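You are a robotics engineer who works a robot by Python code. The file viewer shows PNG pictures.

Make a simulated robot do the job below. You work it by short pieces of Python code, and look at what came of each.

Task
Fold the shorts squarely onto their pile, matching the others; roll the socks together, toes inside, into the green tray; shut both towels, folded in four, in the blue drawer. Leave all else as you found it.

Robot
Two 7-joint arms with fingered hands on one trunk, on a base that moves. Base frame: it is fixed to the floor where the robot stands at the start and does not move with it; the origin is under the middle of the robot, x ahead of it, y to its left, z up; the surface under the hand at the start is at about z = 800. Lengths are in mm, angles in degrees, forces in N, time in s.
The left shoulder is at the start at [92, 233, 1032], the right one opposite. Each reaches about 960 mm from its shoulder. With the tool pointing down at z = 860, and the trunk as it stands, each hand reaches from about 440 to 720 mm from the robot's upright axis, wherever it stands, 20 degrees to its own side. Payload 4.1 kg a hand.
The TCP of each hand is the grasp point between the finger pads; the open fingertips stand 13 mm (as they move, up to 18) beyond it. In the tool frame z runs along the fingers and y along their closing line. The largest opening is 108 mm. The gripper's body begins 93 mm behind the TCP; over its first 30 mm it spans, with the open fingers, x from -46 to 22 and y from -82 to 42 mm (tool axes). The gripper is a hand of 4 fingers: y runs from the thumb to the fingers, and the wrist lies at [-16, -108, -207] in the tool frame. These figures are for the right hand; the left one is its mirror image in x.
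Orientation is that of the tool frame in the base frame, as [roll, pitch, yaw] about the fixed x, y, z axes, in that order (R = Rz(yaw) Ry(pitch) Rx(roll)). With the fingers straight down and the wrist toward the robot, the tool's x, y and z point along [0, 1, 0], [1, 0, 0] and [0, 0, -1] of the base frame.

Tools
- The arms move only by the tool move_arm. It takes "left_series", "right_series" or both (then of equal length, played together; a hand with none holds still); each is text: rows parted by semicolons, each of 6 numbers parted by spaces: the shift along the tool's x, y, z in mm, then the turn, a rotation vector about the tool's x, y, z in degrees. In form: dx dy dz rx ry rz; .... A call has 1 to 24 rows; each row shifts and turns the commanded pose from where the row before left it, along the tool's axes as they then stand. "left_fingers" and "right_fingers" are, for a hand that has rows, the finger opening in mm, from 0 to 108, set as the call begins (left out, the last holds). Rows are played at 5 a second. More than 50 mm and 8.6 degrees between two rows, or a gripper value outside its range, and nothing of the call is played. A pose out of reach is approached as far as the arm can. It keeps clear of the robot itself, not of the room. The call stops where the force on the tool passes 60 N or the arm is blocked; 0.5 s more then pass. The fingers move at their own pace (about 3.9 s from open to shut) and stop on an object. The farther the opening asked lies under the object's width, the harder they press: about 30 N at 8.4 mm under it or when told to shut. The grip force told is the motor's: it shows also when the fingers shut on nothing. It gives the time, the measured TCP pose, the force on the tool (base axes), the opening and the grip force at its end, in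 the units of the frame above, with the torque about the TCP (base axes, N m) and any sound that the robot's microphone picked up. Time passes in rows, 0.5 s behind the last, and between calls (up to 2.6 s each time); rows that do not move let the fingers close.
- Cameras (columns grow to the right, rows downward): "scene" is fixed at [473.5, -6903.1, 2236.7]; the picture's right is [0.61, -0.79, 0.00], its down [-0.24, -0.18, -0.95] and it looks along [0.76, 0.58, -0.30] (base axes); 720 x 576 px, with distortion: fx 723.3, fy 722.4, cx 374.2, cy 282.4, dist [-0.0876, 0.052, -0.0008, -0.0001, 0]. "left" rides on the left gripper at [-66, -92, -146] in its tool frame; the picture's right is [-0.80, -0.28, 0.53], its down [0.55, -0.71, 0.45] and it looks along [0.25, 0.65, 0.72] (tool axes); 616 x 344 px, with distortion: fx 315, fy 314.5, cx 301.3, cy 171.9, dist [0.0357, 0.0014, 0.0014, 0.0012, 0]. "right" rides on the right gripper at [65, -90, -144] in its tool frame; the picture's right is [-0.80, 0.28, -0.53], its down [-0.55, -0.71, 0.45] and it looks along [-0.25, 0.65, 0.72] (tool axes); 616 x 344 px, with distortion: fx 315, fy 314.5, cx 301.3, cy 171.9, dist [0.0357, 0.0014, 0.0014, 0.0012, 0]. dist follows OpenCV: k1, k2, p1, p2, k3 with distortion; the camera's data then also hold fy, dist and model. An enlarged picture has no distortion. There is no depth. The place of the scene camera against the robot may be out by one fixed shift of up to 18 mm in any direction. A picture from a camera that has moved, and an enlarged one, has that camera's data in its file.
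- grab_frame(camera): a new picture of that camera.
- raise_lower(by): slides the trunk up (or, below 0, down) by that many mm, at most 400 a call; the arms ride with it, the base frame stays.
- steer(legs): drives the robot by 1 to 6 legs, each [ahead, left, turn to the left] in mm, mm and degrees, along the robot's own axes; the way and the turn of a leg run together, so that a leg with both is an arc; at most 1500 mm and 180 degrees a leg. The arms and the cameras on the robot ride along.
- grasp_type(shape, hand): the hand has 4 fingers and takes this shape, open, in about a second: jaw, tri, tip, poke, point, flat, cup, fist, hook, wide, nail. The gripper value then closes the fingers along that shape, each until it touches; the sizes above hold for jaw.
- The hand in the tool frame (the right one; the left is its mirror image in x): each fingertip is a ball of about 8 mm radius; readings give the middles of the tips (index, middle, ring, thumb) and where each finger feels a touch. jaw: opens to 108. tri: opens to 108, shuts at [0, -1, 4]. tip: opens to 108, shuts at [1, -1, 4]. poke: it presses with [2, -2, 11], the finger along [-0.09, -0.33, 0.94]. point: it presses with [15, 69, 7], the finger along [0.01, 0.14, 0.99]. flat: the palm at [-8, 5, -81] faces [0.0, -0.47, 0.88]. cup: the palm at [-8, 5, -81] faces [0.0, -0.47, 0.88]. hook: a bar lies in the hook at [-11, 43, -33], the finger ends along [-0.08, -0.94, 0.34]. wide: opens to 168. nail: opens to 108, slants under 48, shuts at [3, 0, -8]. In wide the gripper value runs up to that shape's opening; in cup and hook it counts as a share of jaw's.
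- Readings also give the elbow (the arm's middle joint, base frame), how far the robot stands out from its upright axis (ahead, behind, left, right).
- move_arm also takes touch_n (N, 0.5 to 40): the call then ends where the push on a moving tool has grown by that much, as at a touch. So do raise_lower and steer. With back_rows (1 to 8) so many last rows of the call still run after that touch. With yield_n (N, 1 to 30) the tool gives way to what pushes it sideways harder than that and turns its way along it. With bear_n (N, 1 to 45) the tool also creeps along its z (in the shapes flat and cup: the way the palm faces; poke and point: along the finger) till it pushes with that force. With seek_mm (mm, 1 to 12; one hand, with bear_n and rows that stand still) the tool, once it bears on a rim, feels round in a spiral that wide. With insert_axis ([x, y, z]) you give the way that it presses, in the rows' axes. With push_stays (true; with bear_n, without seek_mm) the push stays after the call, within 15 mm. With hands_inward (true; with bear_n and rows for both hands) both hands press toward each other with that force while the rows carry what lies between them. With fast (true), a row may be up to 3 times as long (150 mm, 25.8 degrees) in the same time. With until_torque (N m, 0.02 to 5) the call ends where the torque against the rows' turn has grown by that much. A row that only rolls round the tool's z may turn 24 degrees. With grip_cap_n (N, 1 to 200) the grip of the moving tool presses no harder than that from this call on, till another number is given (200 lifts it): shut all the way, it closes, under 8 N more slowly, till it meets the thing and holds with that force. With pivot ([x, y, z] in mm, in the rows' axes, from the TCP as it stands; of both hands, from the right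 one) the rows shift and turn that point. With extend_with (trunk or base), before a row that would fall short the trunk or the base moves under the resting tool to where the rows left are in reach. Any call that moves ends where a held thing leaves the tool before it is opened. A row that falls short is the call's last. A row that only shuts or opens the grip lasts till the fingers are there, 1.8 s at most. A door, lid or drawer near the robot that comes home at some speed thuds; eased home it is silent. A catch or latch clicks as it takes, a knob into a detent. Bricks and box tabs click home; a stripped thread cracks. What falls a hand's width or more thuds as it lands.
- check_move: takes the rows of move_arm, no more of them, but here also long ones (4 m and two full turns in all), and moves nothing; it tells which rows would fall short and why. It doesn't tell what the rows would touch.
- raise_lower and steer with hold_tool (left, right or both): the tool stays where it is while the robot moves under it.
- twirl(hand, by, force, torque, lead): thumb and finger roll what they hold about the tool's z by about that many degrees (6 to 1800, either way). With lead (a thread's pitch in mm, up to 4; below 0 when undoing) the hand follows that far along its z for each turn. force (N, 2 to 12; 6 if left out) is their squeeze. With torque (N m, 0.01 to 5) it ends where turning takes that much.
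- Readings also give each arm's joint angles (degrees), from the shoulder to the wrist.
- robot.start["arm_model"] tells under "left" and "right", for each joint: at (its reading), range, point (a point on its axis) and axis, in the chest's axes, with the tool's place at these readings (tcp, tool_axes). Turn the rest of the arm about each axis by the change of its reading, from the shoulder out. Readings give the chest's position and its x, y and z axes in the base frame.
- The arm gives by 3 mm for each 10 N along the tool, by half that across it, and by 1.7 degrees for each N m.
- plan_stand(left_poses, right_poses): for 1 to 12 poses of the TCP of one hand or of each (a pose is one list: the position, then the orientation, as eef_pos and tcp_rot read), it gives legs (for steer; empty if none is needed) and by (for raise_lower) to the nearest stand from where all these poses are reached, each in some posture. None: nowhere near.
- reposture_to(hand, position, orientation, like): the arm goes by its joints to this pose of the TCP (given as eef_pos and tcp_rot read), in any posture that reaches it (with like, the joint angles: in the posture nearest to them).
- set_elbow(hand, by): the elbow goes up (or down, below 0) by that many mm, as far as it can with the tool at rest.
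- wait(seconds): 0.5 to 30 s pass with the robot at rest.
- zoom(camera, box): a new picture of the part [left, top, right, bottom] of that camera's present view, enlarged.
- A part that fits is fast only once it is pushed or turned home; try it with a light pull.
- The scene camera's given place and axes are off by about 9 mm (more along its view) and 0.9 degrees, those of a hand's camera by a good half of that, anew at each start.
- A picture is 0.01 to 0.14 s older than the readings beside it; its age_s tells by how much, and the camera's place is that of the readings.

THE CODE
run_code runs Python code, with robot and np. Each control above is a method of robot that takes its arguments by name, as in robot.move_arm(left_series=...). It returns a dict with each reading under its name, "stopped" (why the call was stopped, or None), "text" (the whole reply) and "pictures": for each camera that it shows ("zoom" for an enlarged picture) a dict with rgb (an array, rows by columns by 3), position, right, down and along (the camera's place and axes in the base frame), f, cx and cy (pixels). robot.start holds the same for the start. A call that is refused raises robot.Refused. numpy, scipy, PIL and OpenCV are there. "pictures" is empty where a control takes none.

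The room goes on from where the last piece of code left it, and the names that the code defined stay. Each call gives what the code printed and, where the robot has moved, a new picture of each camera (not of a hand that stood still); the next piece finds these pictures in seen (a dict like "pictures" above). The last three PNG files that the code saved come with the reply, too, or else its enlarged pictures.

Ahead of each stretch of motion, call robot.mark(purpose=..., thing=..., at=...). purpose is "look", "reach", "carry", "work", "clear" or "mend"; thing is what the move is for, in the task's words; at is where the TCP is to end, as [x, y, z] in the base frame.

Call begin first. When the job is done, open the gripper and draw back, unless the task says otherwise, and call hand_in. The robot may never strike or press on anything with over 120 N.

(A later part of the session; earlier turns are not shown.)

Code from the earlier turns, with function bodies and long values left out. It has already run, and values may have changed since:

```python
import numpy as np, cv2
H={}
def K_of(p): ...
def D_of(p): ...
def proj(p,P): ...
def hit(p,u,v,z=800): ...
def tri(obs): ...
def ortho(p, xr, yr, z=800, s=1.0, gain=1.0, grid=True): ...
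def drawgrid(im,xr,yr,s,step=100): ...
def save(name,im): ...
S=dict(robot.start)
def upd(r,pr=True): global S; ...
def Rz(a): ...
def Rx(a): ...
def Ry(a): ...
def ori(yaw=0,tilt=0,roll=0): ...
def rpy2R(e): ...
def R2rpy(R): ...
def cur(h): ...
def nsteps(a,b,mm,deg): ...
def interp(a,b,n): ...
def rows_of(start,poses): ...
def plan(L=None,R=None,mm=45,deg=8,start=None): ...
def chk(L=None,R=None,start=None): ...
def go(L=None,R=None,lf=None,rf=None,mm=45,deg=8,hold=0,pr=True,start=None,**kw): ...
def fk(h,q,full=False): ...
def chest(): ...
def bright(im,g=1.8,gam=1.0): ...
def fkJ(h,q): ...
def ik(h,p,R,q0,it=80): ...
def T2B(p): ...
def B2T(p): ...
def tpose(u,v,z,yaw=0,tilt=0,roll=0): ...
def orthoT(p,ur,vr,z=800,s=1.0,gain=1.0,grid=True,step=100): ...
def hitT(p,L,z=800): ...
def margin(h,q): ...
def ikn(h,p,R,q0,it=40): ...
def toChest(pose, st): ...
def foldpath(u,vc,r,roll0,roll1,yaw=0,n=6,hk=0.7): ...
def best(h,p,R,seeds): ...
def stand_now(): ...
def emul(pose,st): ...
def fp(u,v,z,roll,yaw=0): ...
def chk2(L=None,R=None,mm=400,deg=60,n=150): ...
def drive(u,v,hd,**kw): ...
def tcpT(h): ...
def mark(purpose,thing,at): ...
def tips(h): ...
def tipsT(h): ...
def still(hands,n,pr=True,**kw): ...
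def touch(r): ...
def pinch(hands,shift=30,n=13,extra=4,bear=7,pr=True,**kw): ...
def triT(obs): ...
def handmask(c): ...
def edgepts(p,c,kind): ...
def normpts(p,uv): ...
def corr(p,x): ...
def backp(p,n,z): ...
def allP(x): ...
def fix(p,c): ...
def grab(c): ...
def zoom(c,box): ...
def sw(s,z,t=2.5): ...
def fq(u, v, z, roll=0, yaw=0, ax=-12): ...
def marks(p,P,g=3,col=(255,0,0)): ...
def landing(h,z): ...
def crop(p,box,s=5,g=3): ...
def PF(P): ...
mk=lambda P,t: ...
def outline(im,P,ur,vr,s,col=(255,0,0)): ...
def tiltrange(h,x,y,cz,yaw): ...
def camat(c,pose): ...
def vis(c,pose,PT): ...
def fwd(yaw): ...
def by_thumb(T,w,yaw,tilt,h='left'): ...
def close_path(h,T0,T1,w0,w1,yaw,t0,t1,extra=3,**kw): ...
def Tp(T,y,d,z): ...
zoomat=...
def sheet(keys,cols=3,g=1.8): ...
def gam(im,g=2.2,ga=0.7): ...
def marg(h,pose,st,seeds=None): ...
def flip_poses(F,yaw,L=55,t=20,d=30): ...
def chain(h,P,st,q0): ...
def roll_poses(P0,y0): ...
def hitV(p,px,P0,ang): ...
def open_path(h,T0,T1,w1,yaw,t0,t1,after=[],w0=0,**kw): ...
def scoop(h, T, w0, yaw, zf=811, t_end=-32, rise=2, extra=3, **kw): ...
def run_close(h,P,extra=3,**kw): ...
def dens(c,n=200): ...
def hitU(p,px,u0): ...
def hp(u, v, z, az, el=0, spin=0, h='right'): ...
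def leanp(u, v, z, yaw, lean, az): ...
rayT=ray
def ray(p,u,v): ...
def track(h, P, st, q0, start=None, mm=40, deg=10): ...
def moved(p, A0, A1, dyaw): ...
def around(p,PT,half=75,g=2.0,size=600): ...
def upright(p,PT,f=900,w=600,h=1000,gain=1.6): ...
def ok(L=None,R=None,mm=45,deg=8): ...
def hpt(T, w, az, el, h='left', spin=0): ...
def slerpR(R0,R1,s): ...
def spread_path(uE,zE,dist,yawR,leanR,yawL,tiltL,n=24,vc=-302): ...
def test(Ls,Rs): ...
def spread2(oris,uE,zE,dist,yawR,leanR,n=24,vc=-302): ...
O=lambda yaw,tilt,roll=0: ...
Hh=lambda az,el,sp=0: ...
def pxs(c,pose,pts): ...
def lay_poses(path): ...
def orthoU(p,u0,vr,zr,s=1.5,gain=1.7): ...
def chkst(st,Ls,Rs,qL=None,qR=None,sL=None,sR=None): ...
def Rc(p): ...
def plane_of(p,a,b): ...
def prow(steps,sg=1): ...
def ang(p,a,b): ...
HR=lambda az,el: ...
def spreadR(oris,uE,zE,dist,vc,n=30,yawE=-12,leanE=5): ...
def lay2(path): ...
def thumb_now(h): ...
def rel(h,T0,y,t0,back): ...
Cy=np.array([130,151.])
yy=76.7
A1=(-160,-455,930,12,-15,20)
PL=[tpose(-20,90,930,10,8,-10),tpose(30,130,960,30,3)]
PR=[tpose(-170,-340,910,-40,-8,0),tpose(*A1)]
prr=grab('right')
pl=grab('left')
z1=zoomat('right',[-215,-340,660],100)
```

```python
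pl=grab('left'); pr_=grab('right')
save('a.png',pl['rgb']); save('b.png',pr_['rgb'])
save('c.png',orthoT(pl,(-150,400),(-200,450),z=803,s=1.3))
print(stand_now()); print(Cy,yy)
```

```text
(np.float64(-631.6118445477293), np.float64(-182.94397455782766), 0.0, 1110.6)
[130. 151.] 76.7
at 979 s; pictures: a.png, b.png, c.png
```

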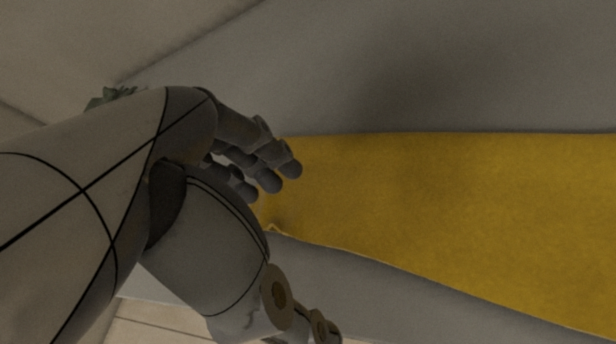

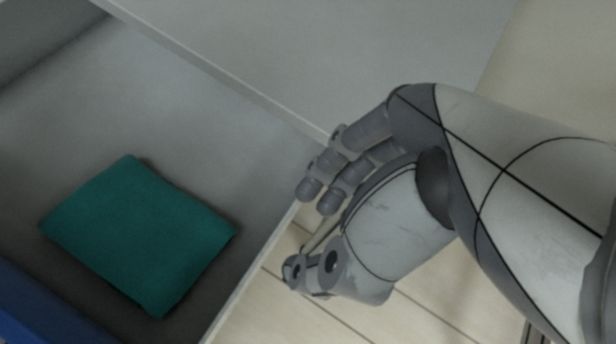

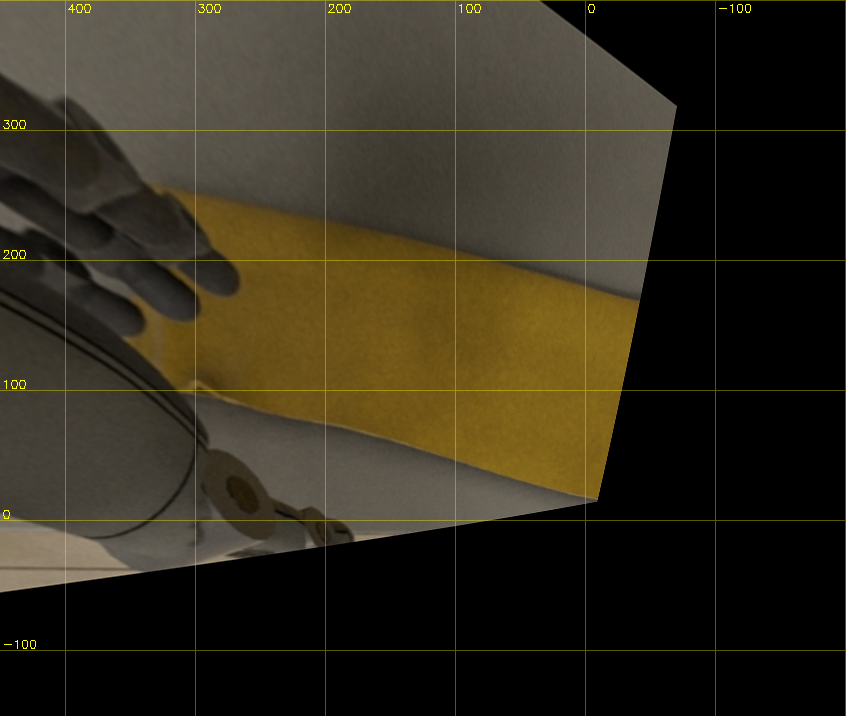

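```python
Cy=np.array([131.,151.])
Lp=[tpose(*Cy,850,yy,0),tpose(*Cy,832,yy,0)]
Rp=[tpose(-133,-451,930,15,7,35),tpose(-130,-450,930,15,8,36)]
print(ok(Lp,Rp))
mark('reach','yellow towel',T2B([*Cy,832]))
r=go(Lp,Rp,mm=35,deg=7)
print(tcpT('left'),tipsT('left'))
```

```text
True
t 982.6 stopped None
  left [285.9, 173.0, 832.2] [-179.8, 0.1, 177.7] F [1.5, -0.1, -0.6] w 89.6 gf 0.2 J [96.4, 41.4, -119.6, 53.9, -89.9, 73.6, -70.8]
  right [144.1, -467.7, 929.6] [170.0, -35.7, 121.8] F [0.8, 0.3, 2.6] w 37.0 gf 0.0 J [7.7, 65.1, 1.4, 113.4, -84.5, 56.6, -164.9]
[131.1 150.8 832.2] [[151.3 200.7 827.6]
 [133.5 203.1 828.1]
 [115.8 208.6 831.3]
 [113.  100.4 829.1]]
at 983 s; pictures: scene, right, left
```

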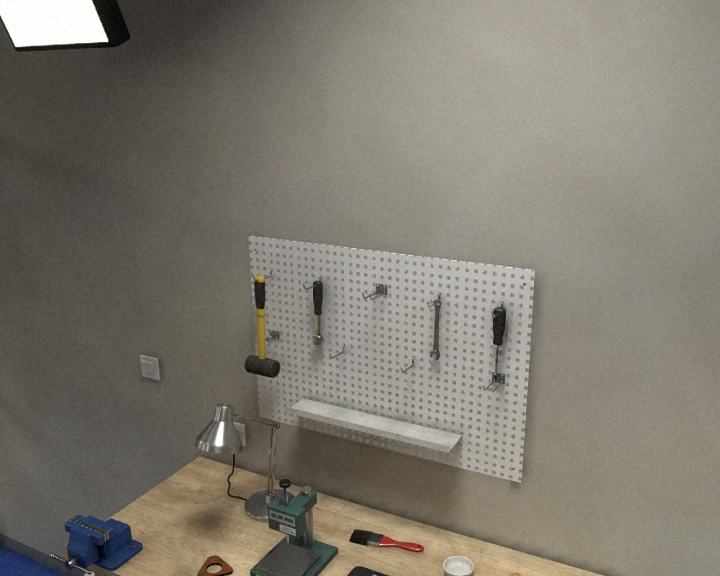

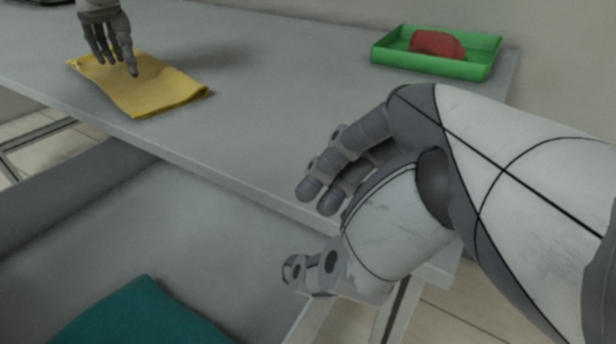

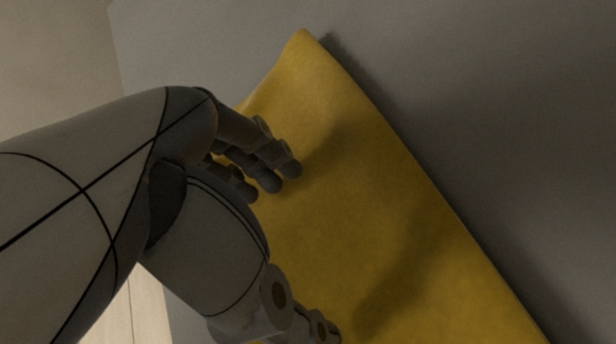

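```python
z1=zoomat('right',[120,130,810],w=90)
save('a.png',z1['rgb'])
save('b.png',orthoT(grab('right'),(-50,320),(-120,420),z=803,s=1.3))
```

```text
at 983 s; pictures: a.png, b.png
```

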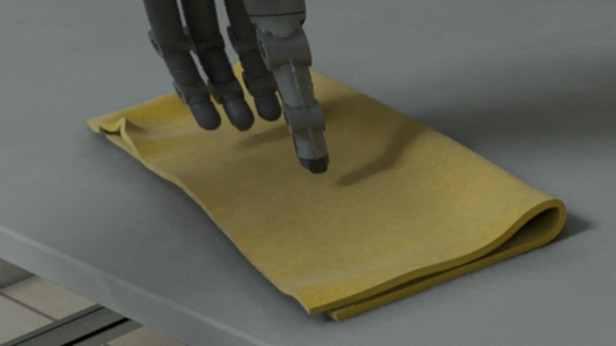

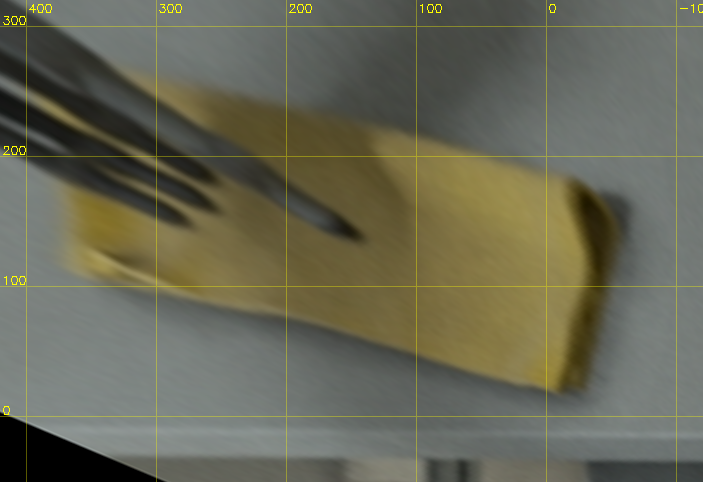

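```python
mark('reach','yellow towel',T2B([*Cy,815]))
go([tpose(*Cy,823,yy,0)],None,mm=10)
still(['left'],6,bear_n=7)
print(tcpT('left'),tipsT('left'))
mark('work','yellow towel',T2B([Cy[0]-42*np.cos(np.radians(yy)),Cy[1]-42*np.sin(np.radians(yy)),813]))
r=pinch(['left'],shift=42,n=17,extra=4,bear=7)
print(r['text'][:900])
print(tcpT('left'),tipsT('left'))
z1=zoomat('right',[110,120,815],w=80)
save('a.png',z1['rgb'])
```

```text
t 983.4 stopped None
  left [286.5, 172.6, 822.9] [179.7, -0.2, 177.6] F [1.7, 0.1, -0.9] w 89.6 gf 0.0 J [95.6, 40.5, -119.8, 53.0, -90.2, 73.5, -70.6]
  right [144.1, -467.7, 929.5] [170.1, -35.8, 121.7] F [1.1, 0.6, 2.6] w 37.0 gf 0.0 J [7.8, 65.1, 1.3, 113.4, -84.5, 56.6, -164.8]
t 985.1 stopped None
  left [286.3, 172.9, 817.2] [179.5, -0.1, 177.6] F [1.3, -0.3, 6.8] w 89.0 gf 0.1 J [95.0, 40.1, -119.9, 52.5, -90.5, 73.1, -70.5]
  right [143.8, -467.9, 929.5] [170.1, -35.8, 121.7] F [1.2, 0.7, 2.6] w 37.0 gf 0.1 J [7.9, 65.0, 1.2, 113.3, -84.6, 56.6, -164.8]
[131.4 150.6 817.2] [[152.6 200.4 814.1]
 [133.9 203.6 813.7]
 [116.3 208.5 817. ]
 [113.3 100.3 813.4]]
t 989.8 stopped None
  left [284.6, 130.2, 818.9] [179.8, -0.1, 177.6] F [1.7, 0.4, 6.6] w 6.7 gf 30.0 J [96.5, 37.9, -119.2, 55.5, -90.4, 75.3, -66.1]
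  right [143.9, -468.0, 929.6] [170.1, -35.8, 121.6] F [1.1, -0.1, 2.3] w 37.0 gf 0.0 J [7.9, 65.1, 1.2, 113.4, -84.6, 56.6, -164.8]
time: 989.8
left_eef_pos: [284.6, 130.2, 818.9]
left_tcp_rot: [179.8, -0.1, 177.6]
left_contact_force: [1.7, 0.4, 6.6]
left_mean force: [1.99, 0.91, 7.88]
left_ft_torque: [-0.25, 0.39, 0.18]
left_grip_width: 6.7
left_finger_force: 30.0
left_shape: jaw
left_fingertips: [[-9.0, 8.3, 4.2], [9.2, 10.4, 4.0], [27.5, 7.3, 1.5], [-0.3, -14.3, 2.6]]
left_joint angles: [96.5, 37.9, -119.2, 55.5, -90.4, 75.3, -66.1]
left_elbow: [-15.0, 111.0, 1191.0]
right_eef_pos: [143.9, -468.0, 929.6]
right_tcp_rot: [170.1, -35.8, 121.6]
right_contact_force: [1.1, -0.1, 2.3]
right_mean force: [1.04, -0.12, 2.33]
right_ft_torque: [-0.12, 0.14, 0.28]
right_grip_width: 37.0
right_finger_force: 0.0
right_shape: jaw
right_fingertips: [[7.6, 24.2, 4.3], [-10.1, 25.8, 3.9], [-27.6, 26.6, 0.0], [-1.7, -25.9, 2.3]]
right_joint angles: [7.9, 65.1, 1.2, 113.4, -84.6, 56.6, -164.8]
right_elbow: [-154.0, -847.0, 957.0]
left
[121.6 109.  818.9] [[132.3 115.  814.7]
 [115.1 121.3 815. ]
 [ 96.6 122.5 817.5]
 [118.6  95.  816.2]]
at 990 s; pictures: scene, left, a.png
```

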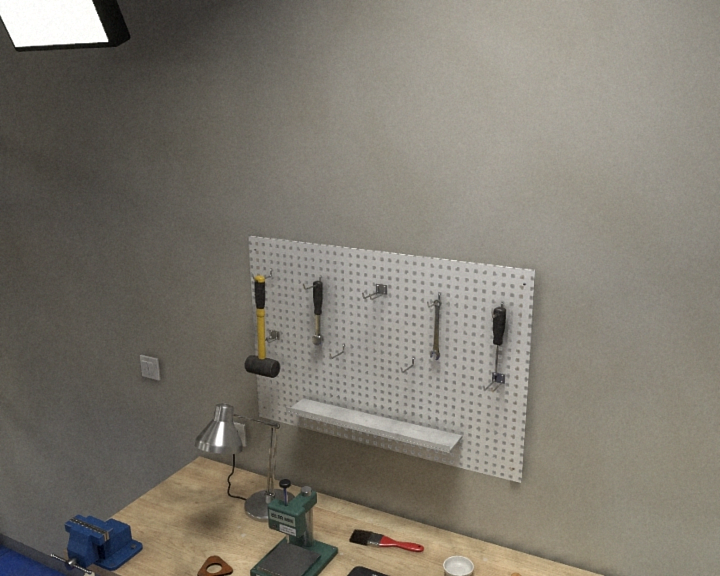

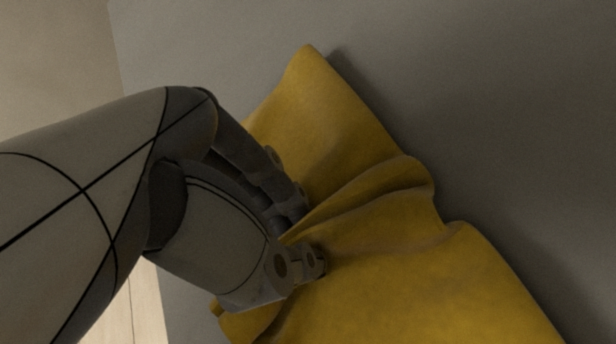

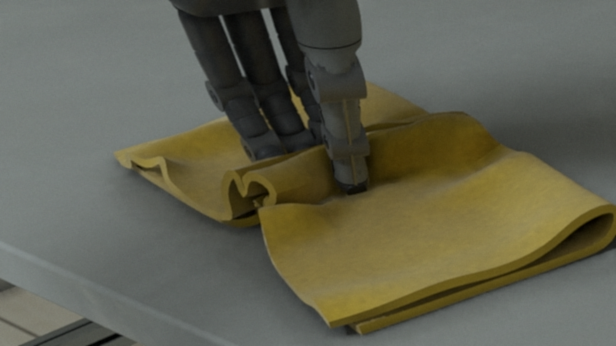

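```python
z1=zoomat('right',[62,125,815],w=30)
save('a.png',bright(z1['rgb']) if False else np.clip(z1['rgb'].astype(float)*1.6,0,255).astype(np.uint8))
z2=zoom('left',[260,130,480,260]); save('b.png',np.clip(z2['rgb'].astype(float)*1.6,0,255).astype(np.uint8))
```

```text
at 990 s; pictures: a.png, b.png
```

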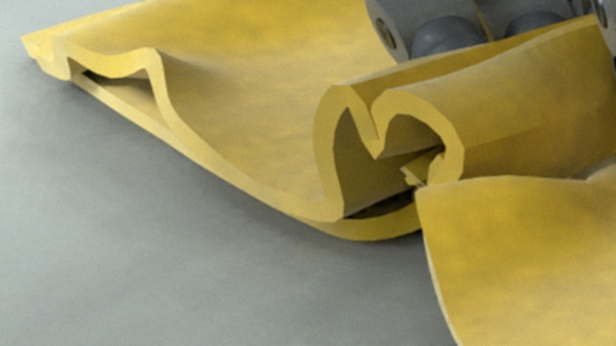

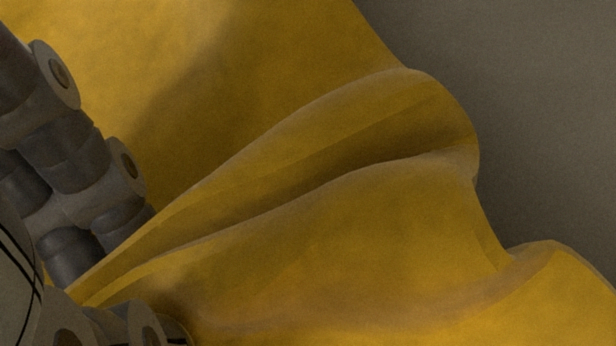

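```python
p0=tcpT('left')
mark('carry','yellow towel',T2B([p0[0],p0[1],858]))
go([tpose(p0[0],p0[1],858,yy,0)],None,mm=10)
z1=zoomat('right',[100,115,825],w=80); save('a.png',np.clip(z1['rgb'].astype(float)*1.5,0,255).astype(np.uint8))
z1=zoomat('right',[58,125,828],w=36); save('b.png',np.clip(z1['rgb'].astype(float)*1.6,0,255).astype(np.uint8))
```

```text
t 992.2 stopped None
  left [283.8, 130.6, 855.2] [-179.9, 0.1, 178.0] F [1.0, -0.6, -2.4] w 2.0 gf 30.3 J [99.5, 40.0, -118.5, 57.6, -89.5, 77.6, -66.9]
  right [144.1, -467.7, 929.5] [170.1, -35.8, 121.7] F [-0.5, 0.5, 2.3] w 37.0 gf 0.1 J [7.8, 65.1, 1.3, 113.4, -84.5, 56.6, -164.8]
at 992 s; pictures: scene, left, a.png, b.png
```

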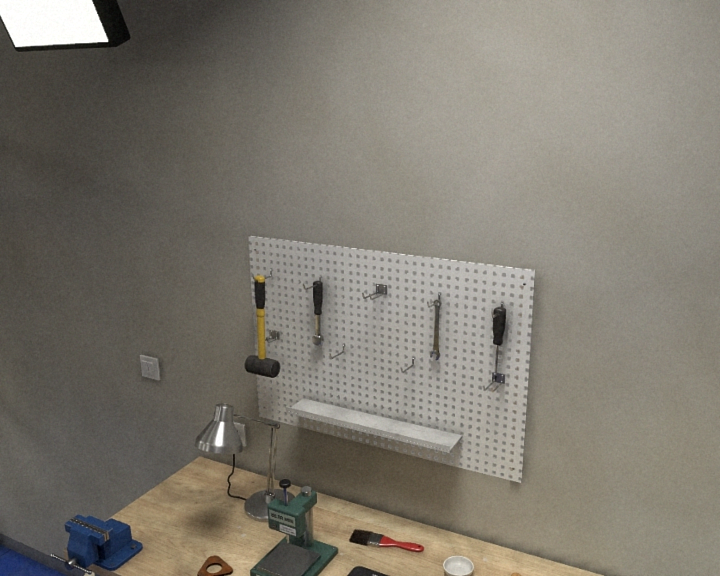

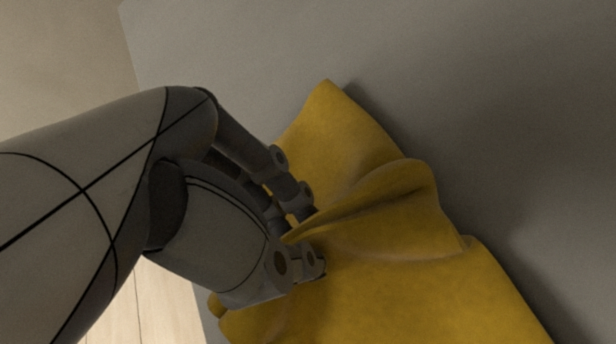

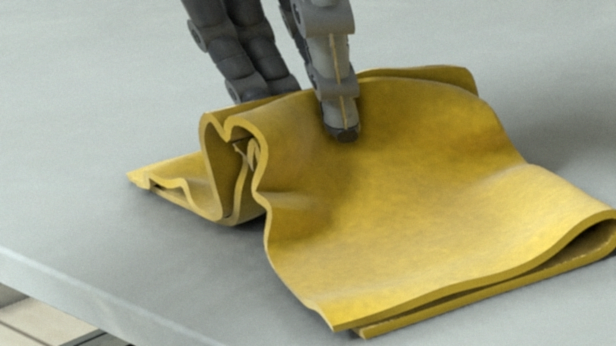

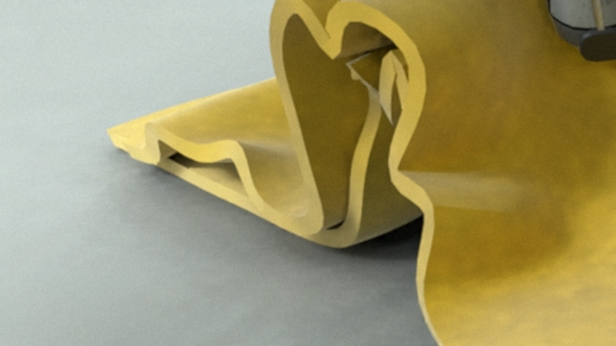

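```python
mark('carry','yellow towel',T2B([p0[0],p0[1],930]))
go([tpose(p0[0],p0[1],930,yy,0)],None,mm=14)
z1=zoomat('right',[105,110,865],w=100); save('a.png',np.clip(z1['rgb'].astype(float)*1.3,0,255).astype(np.uint8))
z1=zoomat('right',[58,125,895],w=45); save('b.png',np.clip(z1['rgb'].astype(float)*1.5,0,255).astype(np.uint8))
```

```text
t 993.9 stopped None
  left [284.5, 130.7, 930.5] [-179.9, 0.1, 177.6] F [1.7, -1.0, -1.5] w 2.0 gf 29.8 J [105.3, 43.0, -117.1, 58.7, -88.2, 82.4, -71.2]
  right [144.1, -467.7, 929.4] [170.1, -35.8, 121.7] F [-0.4, 0.6, 2.4] w 37.0 gf 0.0 J [7.8, 65.1, 1.3, 113.4, -84.5, 56.6, -164.8]
at 994 s; pictures: scene, left, a.png, b.png
```

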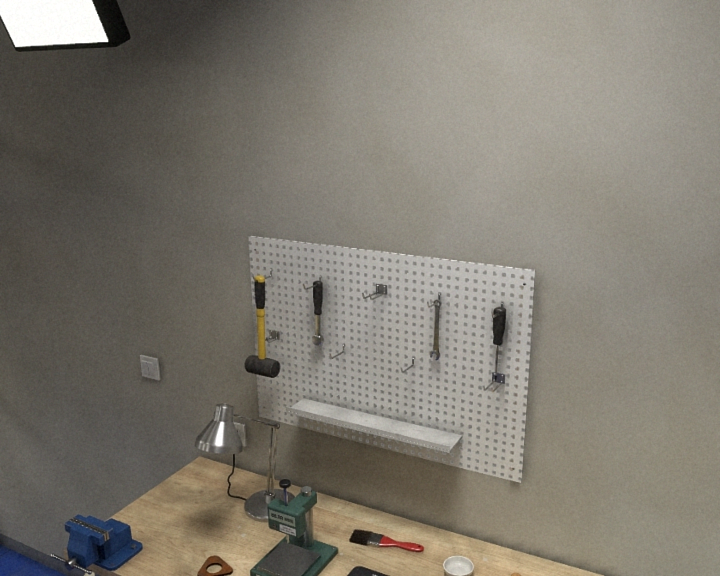

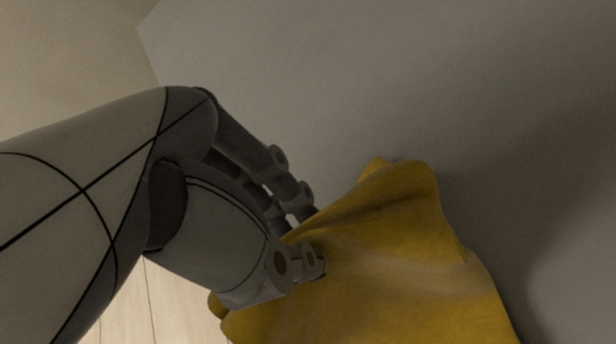

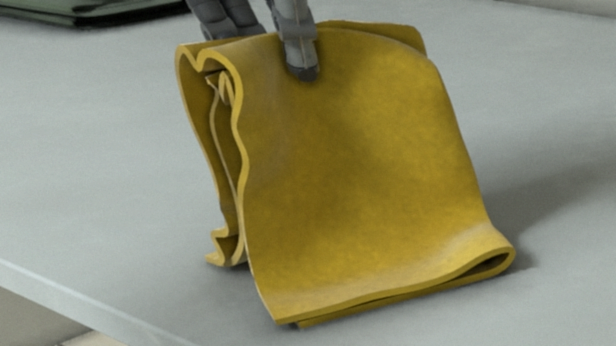

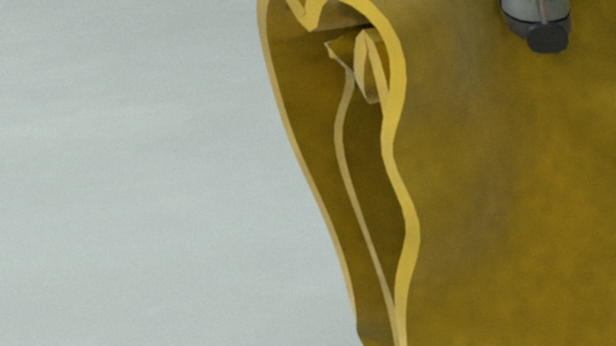

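```python
Lp=[tpose(p0[0]-3,p0[1]-3,975,yy,0),tpose(100,100,1000,yy+1,0),tpose(-40,45,1003,85,0),tpose(-100,22,990,89,0),tpose(-118,14,960,90,0),tpose(-118,12,900,90,0)]
print(ok(Lp,None))
mark('carry','yellow towel',T2B([-118,12,900]))
go(Lp,None,mm=18)
z1=zoomat('right',[-118,12,810],w=150); save('a.png',np.clip(z1['rgb'].astype(float)*1.3,0,255).astype(np.uint8))
save('b.png',grab('right')['rgb'])
```

```text
True
t 999.3 stopped None
  left [66.7, -10.9, 899.4] [179.7, 0.0, -169.4] F [1.0, 0.9, -3.2] w 1.1 gf 29.7 J [113.3, 45.2, -117.7, 105.5, -80.7, 88.5, -19.4]
  right [144.2, -467.7, 929.3] [170.1, -35.8, 121.7] F [0.3, 0.9, 1.7] w 37.0 gf 0.2 J [7.9, 65.1, 1.2, 113.4, -84.6, 56.6, -164.7]
at 1000 s; pictures: scene, left, a.png, b.png
```

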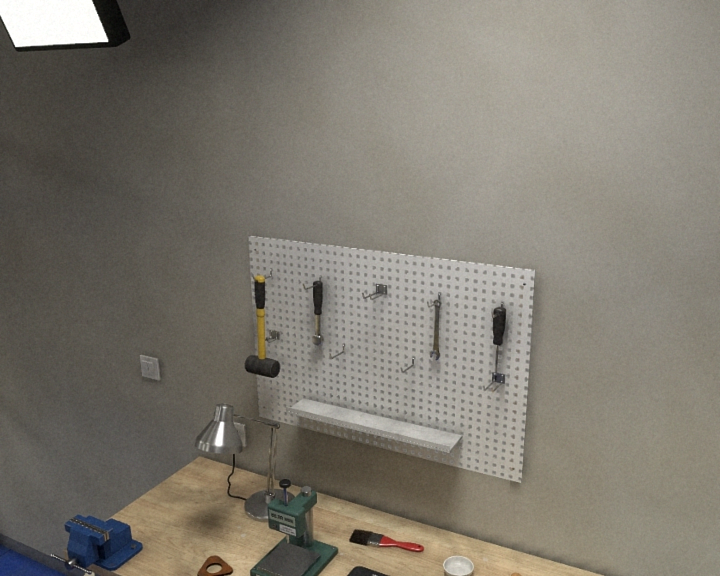

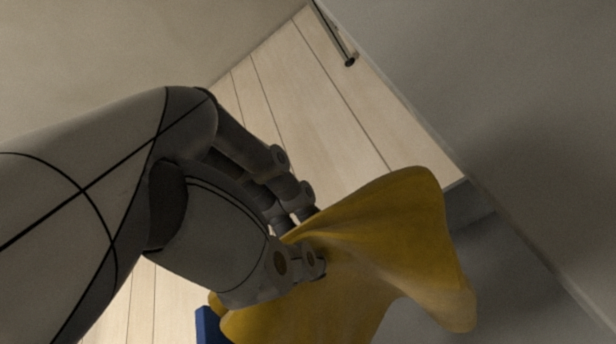

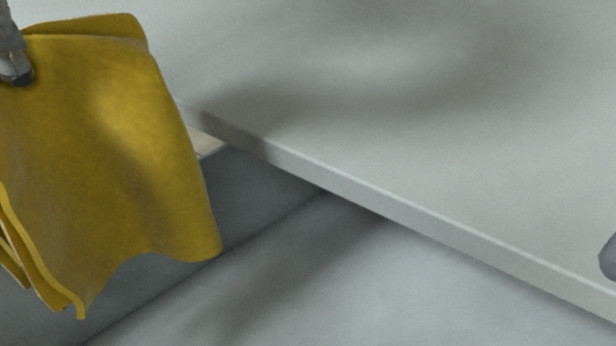

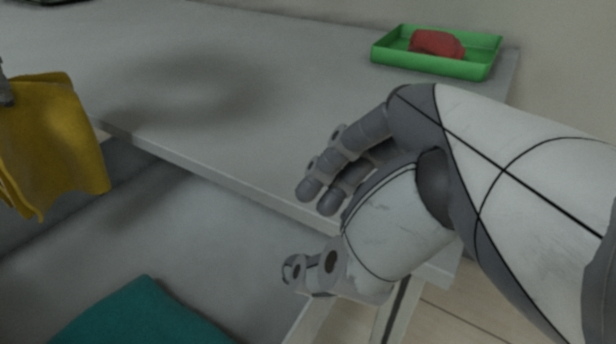

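```python
pl=grab('left'); pr_=grab('right')
z1=zoom('right',[0,110,200,222]); save('a.png',np.clip(z1['rgb'].astype(float)*1.6,0,255).astype(np.uint8))
z2=zoom('left',[320,200,540,324+0]); 
z2=zoom('left',[300,204,550,344]); save('b.png',np.clip(z2['rgb'].astype(float)*1.6,0,255).astype(np.uint8))
print(B2T(pr_['position']),B2T(pl['position']))
```

```text
[-243.31139891 -516.5397366  1075.36971852] [ -52.10693358  -81.77015982 1044.74614446]
at 1000 s; pictures: a.png, b.png
```

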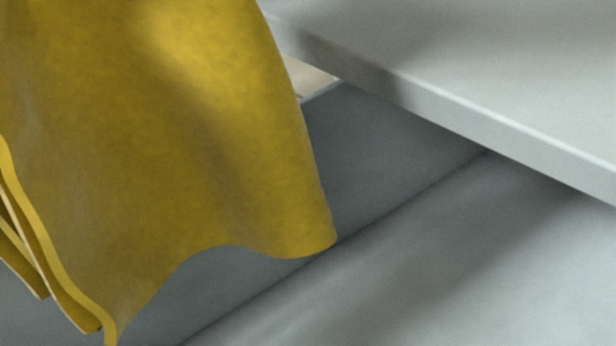

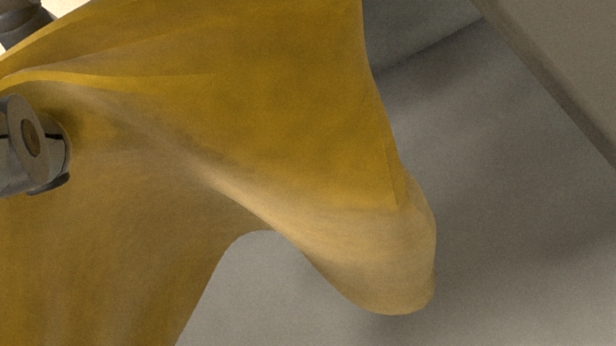

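```python
print('far corner'); triT([(z1,310,255),(z2,405,312)])
print('valley'); triT([(z1,215,246),(z2,250,231)])
for (x,y) in [(110,346),(90,332),(42,298)]:
    o,d=rayT(z1,(x,y))
    for u_ in (-175,-190,-205):
        t=(u_-o[0])/d[0]; print((x,y),(o+t*d).round(0),end=' ')
    for v_ in (-20,0,20):
        t=(v_-o[1])/d[1]; print((o+t*d).round(0),end=' ')
    print()
```

```text
far corner
[-86.5 -38.1 723.7] [array([ 3.7, -1. ]), array([-5.9, -0.2])]
valley
[-115.6    2.6  732.7] [array([-6.1,  0.6]), array([7. , 0.3])]
(110, 346) [-175.    0.  714.] (110, 346) [-190. -113.  793.] (110, 346) [-205. -227.  872.] [-178.  -20.  728.] [-175.    0.  714.] [-172.   20.  700.] 
(90, 332) [-175.   22.  712.] (90, 332) [-190.  -96.  791.] (90, 332) [-205. -214.  871.] [-180.  -20.  740.] [-178.    0.  727.] [-175.   20.  713.] 
(42, 298) [-175.   78.  707.] (42, 298) [-190.  -53.  788.] (42, 298) [-205. -183.  869.] [-186.  -20.  768.] [-184.    0.  755.] [-182.   20.  743.]
at 1000 s; pictures: none, as the robot has not moved
```

```python
U=-117
Lp=[tpose(U,22,870,90,0),tpose(U,38,835,90,0),tpose(U,40,822,90,1),tpose(U,28,814,90,3),tpose(U,0,806,90,5),tpose(U,-35,788,90,8)]
L2=[tpose(U,-68,757,90,13),tpose(U,-98,720,90,20),tpose(U,-123,689,90,28),tpose(U,-136,673,90,33)]
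print(ok(Lp+L2,None))
mark('work','yellow towel',T2B([U,-136,673]))
go(Lp,None,mm=13)
z1=zoom('right',[0,150,260,296]); save('a.png',np.clip(z1['rgb'].astype(float)*1.6,0,255).astype(np.uint8))
save('b.png',grab('right')['rgb'])
```

```text
True
t 1004.4 stopped None
  left [78.3, -57.0, 787.9] [171.9, 0.0, -169.1] F [1.1, 0.4, -0.3] w 0.0 gf 29.8 J [102.6, 26.8, -119.7, 93.3, -83.7, 89.5, -11.0]
  right [144.2, -468.0, 929.3] [170.1, -35.8, 121.7] F [0.9, 0.0, 3.2] w 37.0 gf 0.1 J [7.9, 65.0, 1.1, 113.4, -84.7, 56.5, -164.7]
at 1005 s; pictures: scene, left, a.png, b.png
```

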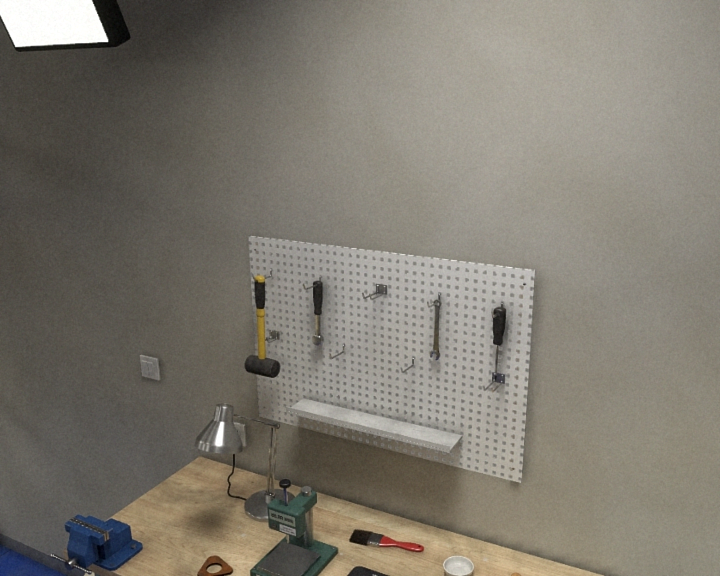

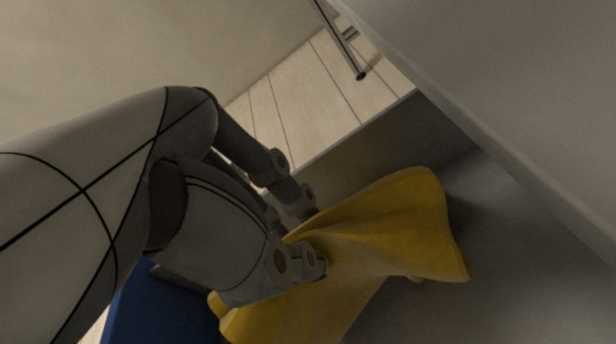

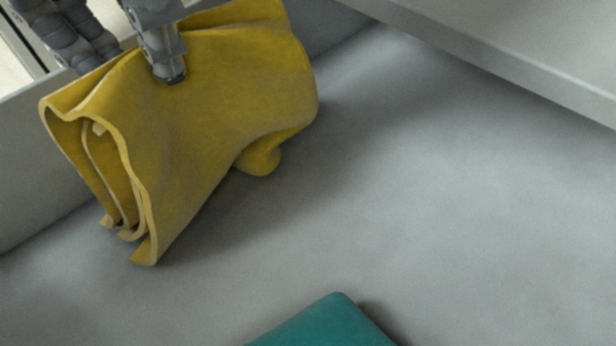

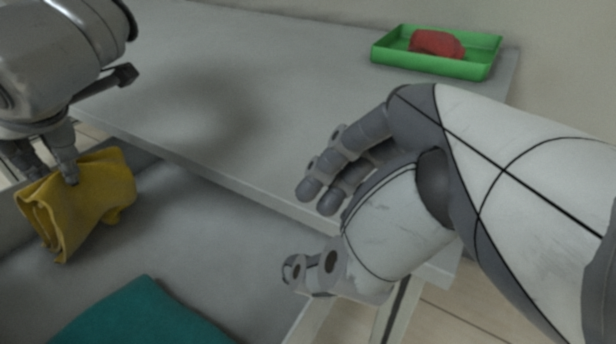

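```python
z1=zoom('right',[30,170,170,268]); save('a.png',np.clip(z1['rgb'].astype(float)*1.9,0,255).astype(np.uint8))
z2=zoom('left',[330,180,530,320]); save('b.png',np.clip(z2['rgb'].astype(float)*2.2,0,255).astype(np.uint8))
print(z1['rgb'].shape,z2['rgb'].shape)
```

```text
(346, 616, 3) (346, 616, 3)
at 1005 s; pictures: a.png, b.png
```

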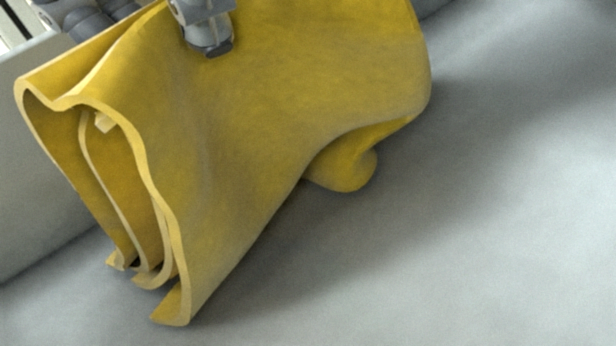

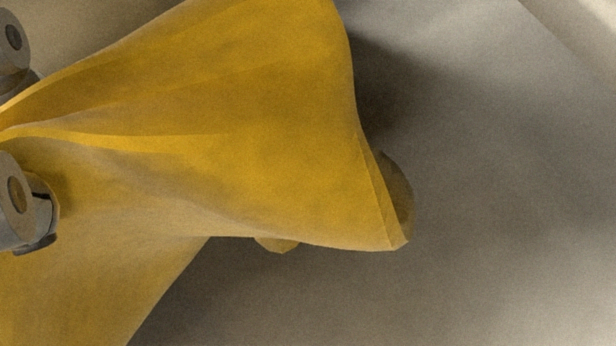

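```python
print('corner'); triT([(z1,352,186),(z2,282,250)])
print('kink'); triT([(z1,400,112),(z2,397,247)])
print(hitT(z1,[(345,191),(165,320),(185,325),(140,285),(110,264)],z=646))
print(tcpT('left'))
```

```text
corner
[-91.3 -26.7 648.3] [array([ 2.4, -0.1]), array([-3.3, -0.8])]
kink
[-61.5 -56.6 692.1] [array([13., -2.]), array([-23.7,  -2.7])]
[[ -95.1  -23.1  646. ]
 [-185.4  -23.6  646. ]
 [-182.1  -34.2  646. ]
 [-180.9    6.5  646. ]
 [-181.8   31.7  646. ]]
[-116.6  -35.4  787.9]
at 1005 s; pictures: none, as the robot has not moved
```

```python
Lp=[tpose(U,-20,830,90,5),tpose(U,0,890,90,2),tpose(U,25,928,90,0),tpose(U,70,940,90,0),tpose(U,125,935,90,0),tpose(U,140,915,90,0),tpose(U,135,890,90,0)]
Lc=[tpose(U,105,868,90,2),tpose(U,60,852,90,6),tpose(U,15,832,90,12),tpose(U,-22,800,90,18),tpose(U,-52,760,90,24)]
Ld=[tpose(U,-80,720,90,29),tpose(U,-103,690,90,32),tpose(U,-118,674,90,33)]
print(ok(Lp,None),ok(Lp+Lc+Ld,None))
chk2(Lp+Lc+Ld,None)
```

```text
True True
    15 rows: every row is in reach
at 1005 s; pictures: scene
```

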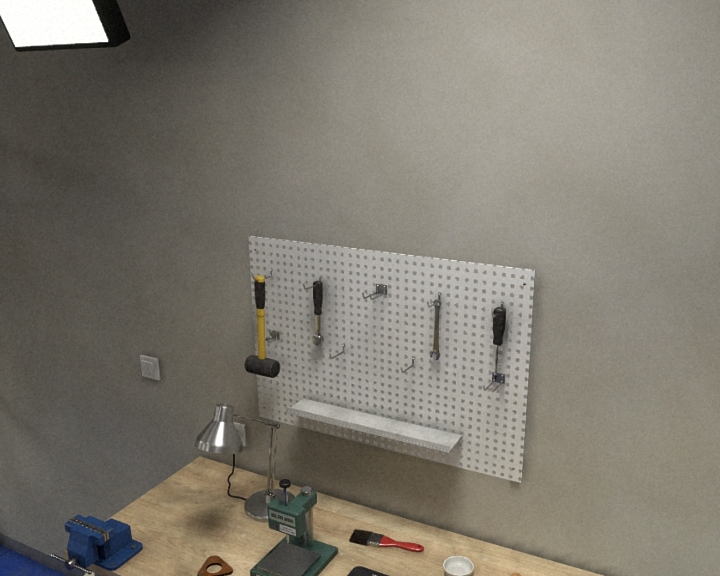

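```python
mark('mend','yellow towel',T2B([U,135,890]))
go(Lp,None,mm=18)
z1=zoomat('right',[U,120,800],w=110); save('a.png',np.clip(z1['rgb'].astype(float)*1.6,0,255).astype(np.uint8))
```

```text
t 1009.6 stopped None
  left [44.1, 110.9, 889.6] [-179.8, -0.1, -168.9] F [1.7, -1.1, -0.3] w 0.0 gf 30.0 J [111.8, 61.4, -123.1, 109.6, -90.5, 85.8, -28.6]
  right [144.1, -467.4, 929.5] [170.1, -35.8, 121.7] F [0.3, -0.1, 2.8] w 37.0 gf 0.0 J [7.9, 65.1, 1.2, 113.3, -84.5, 56.6, -164.8]
at 1010 s; pictures: scene, left, a.png
```

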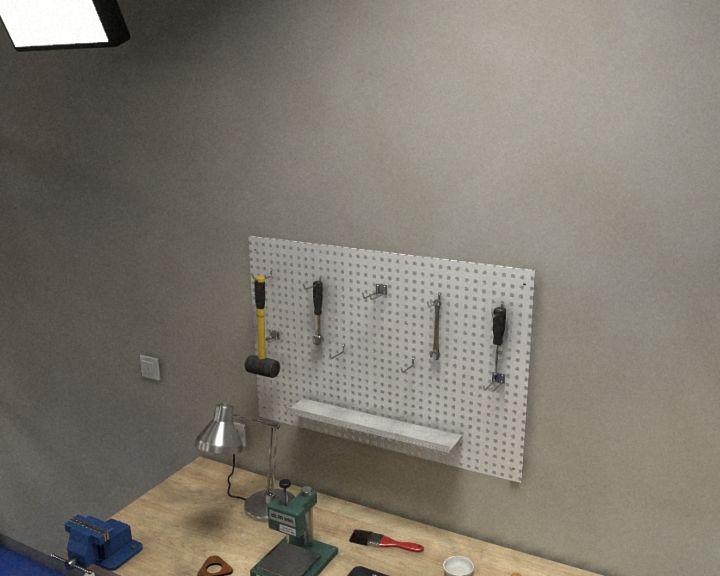

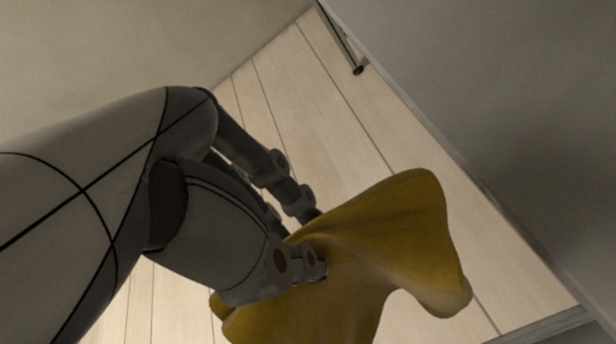

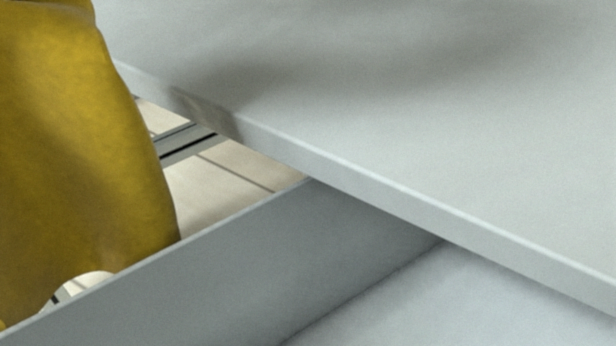

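```python
Lc=[tpose(U,130,855,90,0),tpose(U,112,828,90,2),tpose(U,72,816,90,6),tpose(U,30,811,90,12),tpose(U,-10,797,90,18),tpose(U,-45,768,90,24)]
print(ok(Lc+Ld,None))
mark('work','yellow towel',T2B([U,-118,674]))
go(Lc,None,mm=13)
z1=zoomat('right',[U,10,740],w=100); save('a.png',np.clip(z1['rgb'].astype(float)*1.6,0,255).astype(np.uint8))
```

```text
True
t 1017.0 stopped None
  left [80.9, -66.4, 768.4] [155.9, 0.2, -168.5] F [0.7, 0.8, -1.3] w 0.0 gf 30.0 J [98.4, 14.5, -122.1, 81.2, -83.6, 102.8, -10.5]
  right [144.2, -467.9, 929.3] [170.1, -35.8, 121.7] F [1.2, 0.8, 0.5] w 37.0 gf 0.0 J [7.9, 65.1, 1.1, 113.4, -84.7, 56.5, -164.6]
at 1017 s; pictures: scene, left, a.png
```

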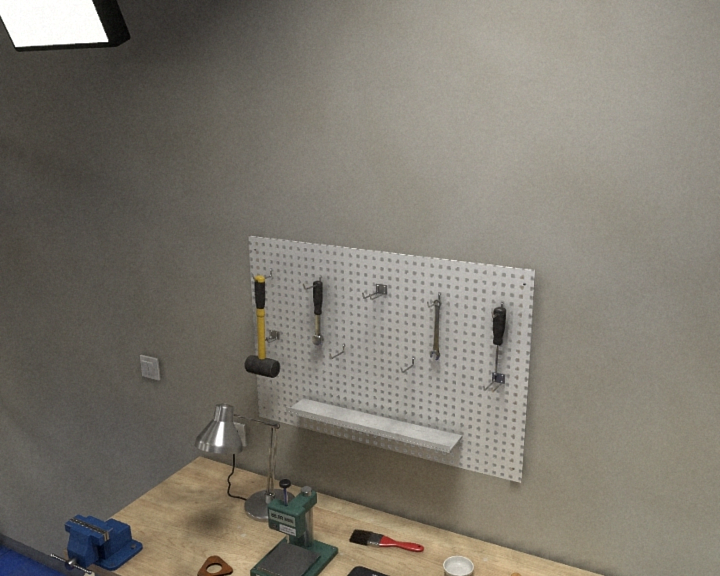

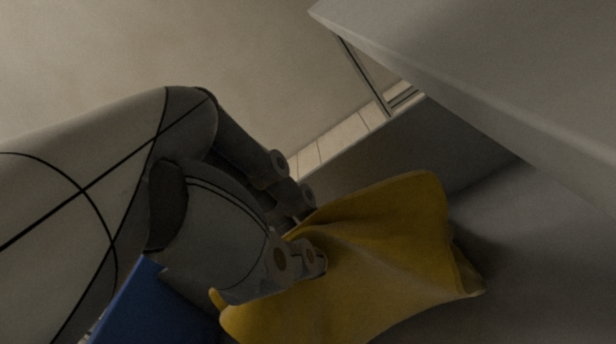

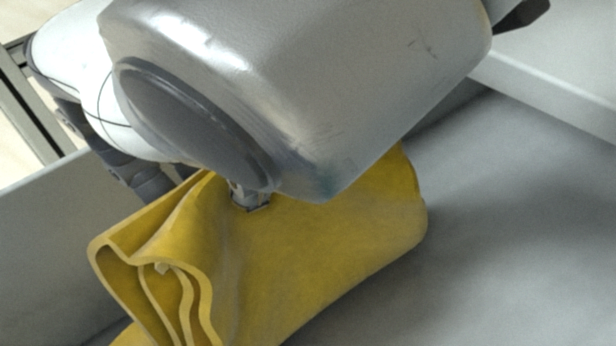

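```python
z1=zoom('right',[0,160,220,284]); save('a.png',np.clip(z1['rgb'].astype(float)*1.9,0,255).astype(np.uint8))
z2=zoom('left',[300,160,600,330]); save('b.png',np.clip(z2['rgb'].astype(float)*2.4,0,255).astype(np.uint8))
save('c.png',grab('right')['rgb'])
```

```text
at 1017 s; pictures: a.png, b.png, c.png
```

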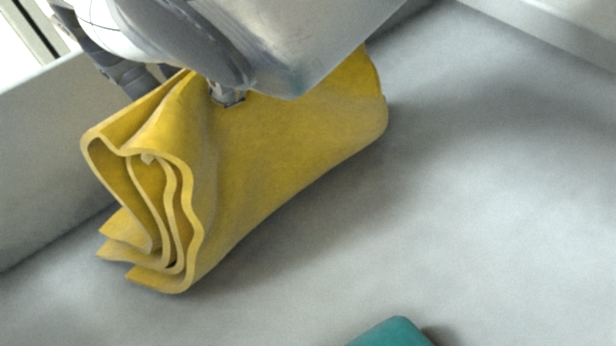

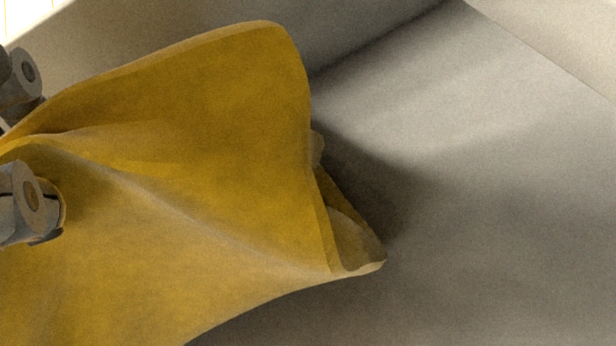

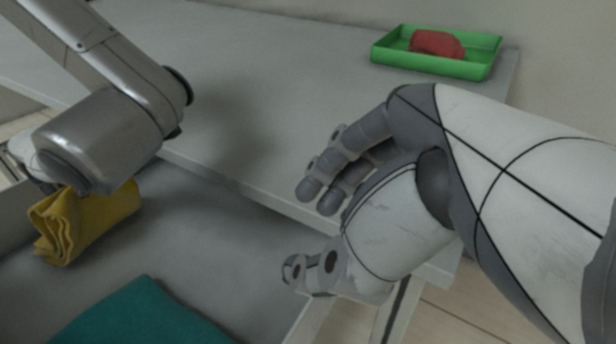

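```python
print(hitT(z1,[(125,278),(97,256),(180,291)],z=646), hitT(z1,[(98,232)],z=655))
print(hitT(z2,[(385,260),(318,168),(320,135)],z=648))
print(hitT(z1,[(386,125)],z=655))
print(hitT(z1,[(400,317)],z=658))
print(tcpT('left'), S['left_elbow'])
```

```text
[[-196.7   -2.3  646. ]
 [-197.2   28.4  646. ]
 [-185.   -38.8  646. ]] [[-188.9   35.1  655. ]]
[[-48.3 -38.1 648. ]
 [-49.4   9.6 648. ]
 [-41.2  24.5 648. ]]
[[-41.7 -36.  655. ]]
[[-133.9 -171.2  658. ]]
[-115.8  -45.1  768.4] [26.0, -35.0, 1160.0]
at 1017 s; pictures: none, as the robot has not moved
```

```python
Ld=[tpose(U,-80,743,90,25),tpose(U,-112,715,90,27),tpose(U,-140,693,90,29),tpose(U,-166,680,90,30)]
Rd=[tpose(-135,-485,945,15,8,36),tpose(-142,-520,960,15,8,36),tpose(-150,-555,975,15,8,36),tpose(-156,-580,985,15,8,36)]
print(ok(Ld,Rd)); chk2(Ld,Rd)
```

```text
False
    4 rows: right hand would fall short: row 3, 4 (row 3: joint 7 at its end (1 is at the shoulder); short by 12.0 mm and 1.0 degrees; another posture of the arm
at 1017 s; pictures: scene
```

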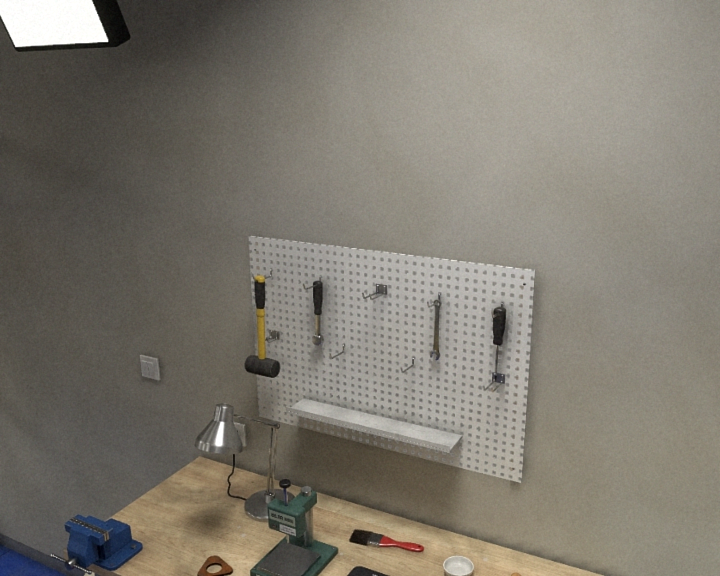

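```python
Rd=[tpose(-135,-485,945,11,8,33),tpose(-142,-520,960,7,8,30),tpose(-150,-555,975,3,8,27),tpose(-156,-580,985,0,8,25)]
print(ok(Ld,Rd)); chk2(Ld,Rd)
Lr=[tpose(U,-176,683,90,30),tpose(U,-192,688,90,28),tpose(U,-208,698,90,24),tpose(U,-220,718,90,18),tpose(U,-222,770,90,8),tpose(U,-215,850,90,0)]
chk2(Ld+Lr,Rd+[Rd[-1]]*6)
```

```text
True
    4 rows: every row is in reach
    10 rows: every row is in reach
at 1017 s; pictures: scene
```

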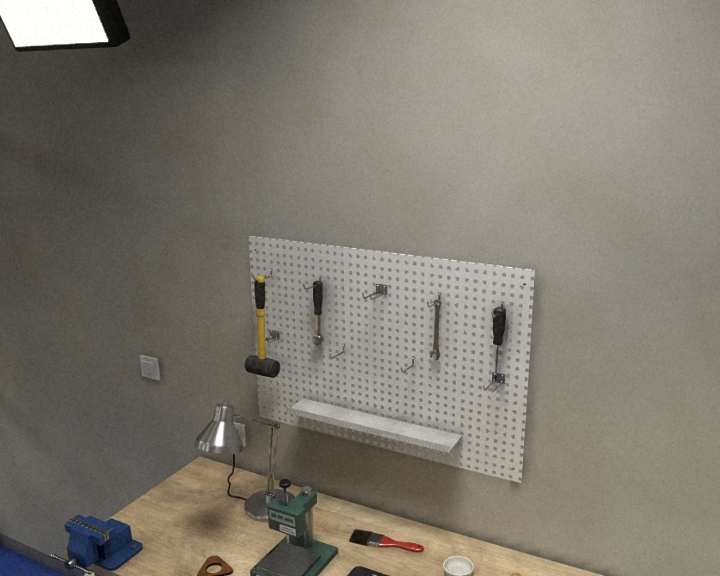

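```python
mark('work','yellow towel',T2B([U,-166,680]))
go(Ld,Rd,mm=13)
print(tcpT('left'),tipsT('left'))
save('a.png',np.clip(grab('left')['rgb'].astype(float)*2.2,0,255).astype(np.uint8))
z1=zoomat('right',[-130,-120,660],w=120); save('b.png',np.clip(z1['rgb'].astype(float)*1.8,0,255).astype(np.uint8))
```

```text
t 1020.7 stopped None
  left [102.2, -186.4, 679.9] [150.3, 0.0, -169.3] F [0.9, 0.6, 0.0] w 0.0 gf 29.7 J [83.4, -9.2, -117.8, 44.0, -93.4, 114.9, -21.6]
  right [143.7, -598.5, 985.5] [171.2, -24.4, 104.6] F [1.1, 0.3, 1.0] w 37.0 gf 0.1 J [-11.3, 76.4, 27.6, 115.3, -87.5, 60.1, -157.4]
[-117.8 -167.   679.9] [[-107.3 -155.6  679.2]
 [-126.8 -155.9  678.5]
 [-144.4 -162.4  682.3]
 [-118.2 -177.6  670.4]]
at 1021 s; pictures: scene, right, left, a.png, b.png
```

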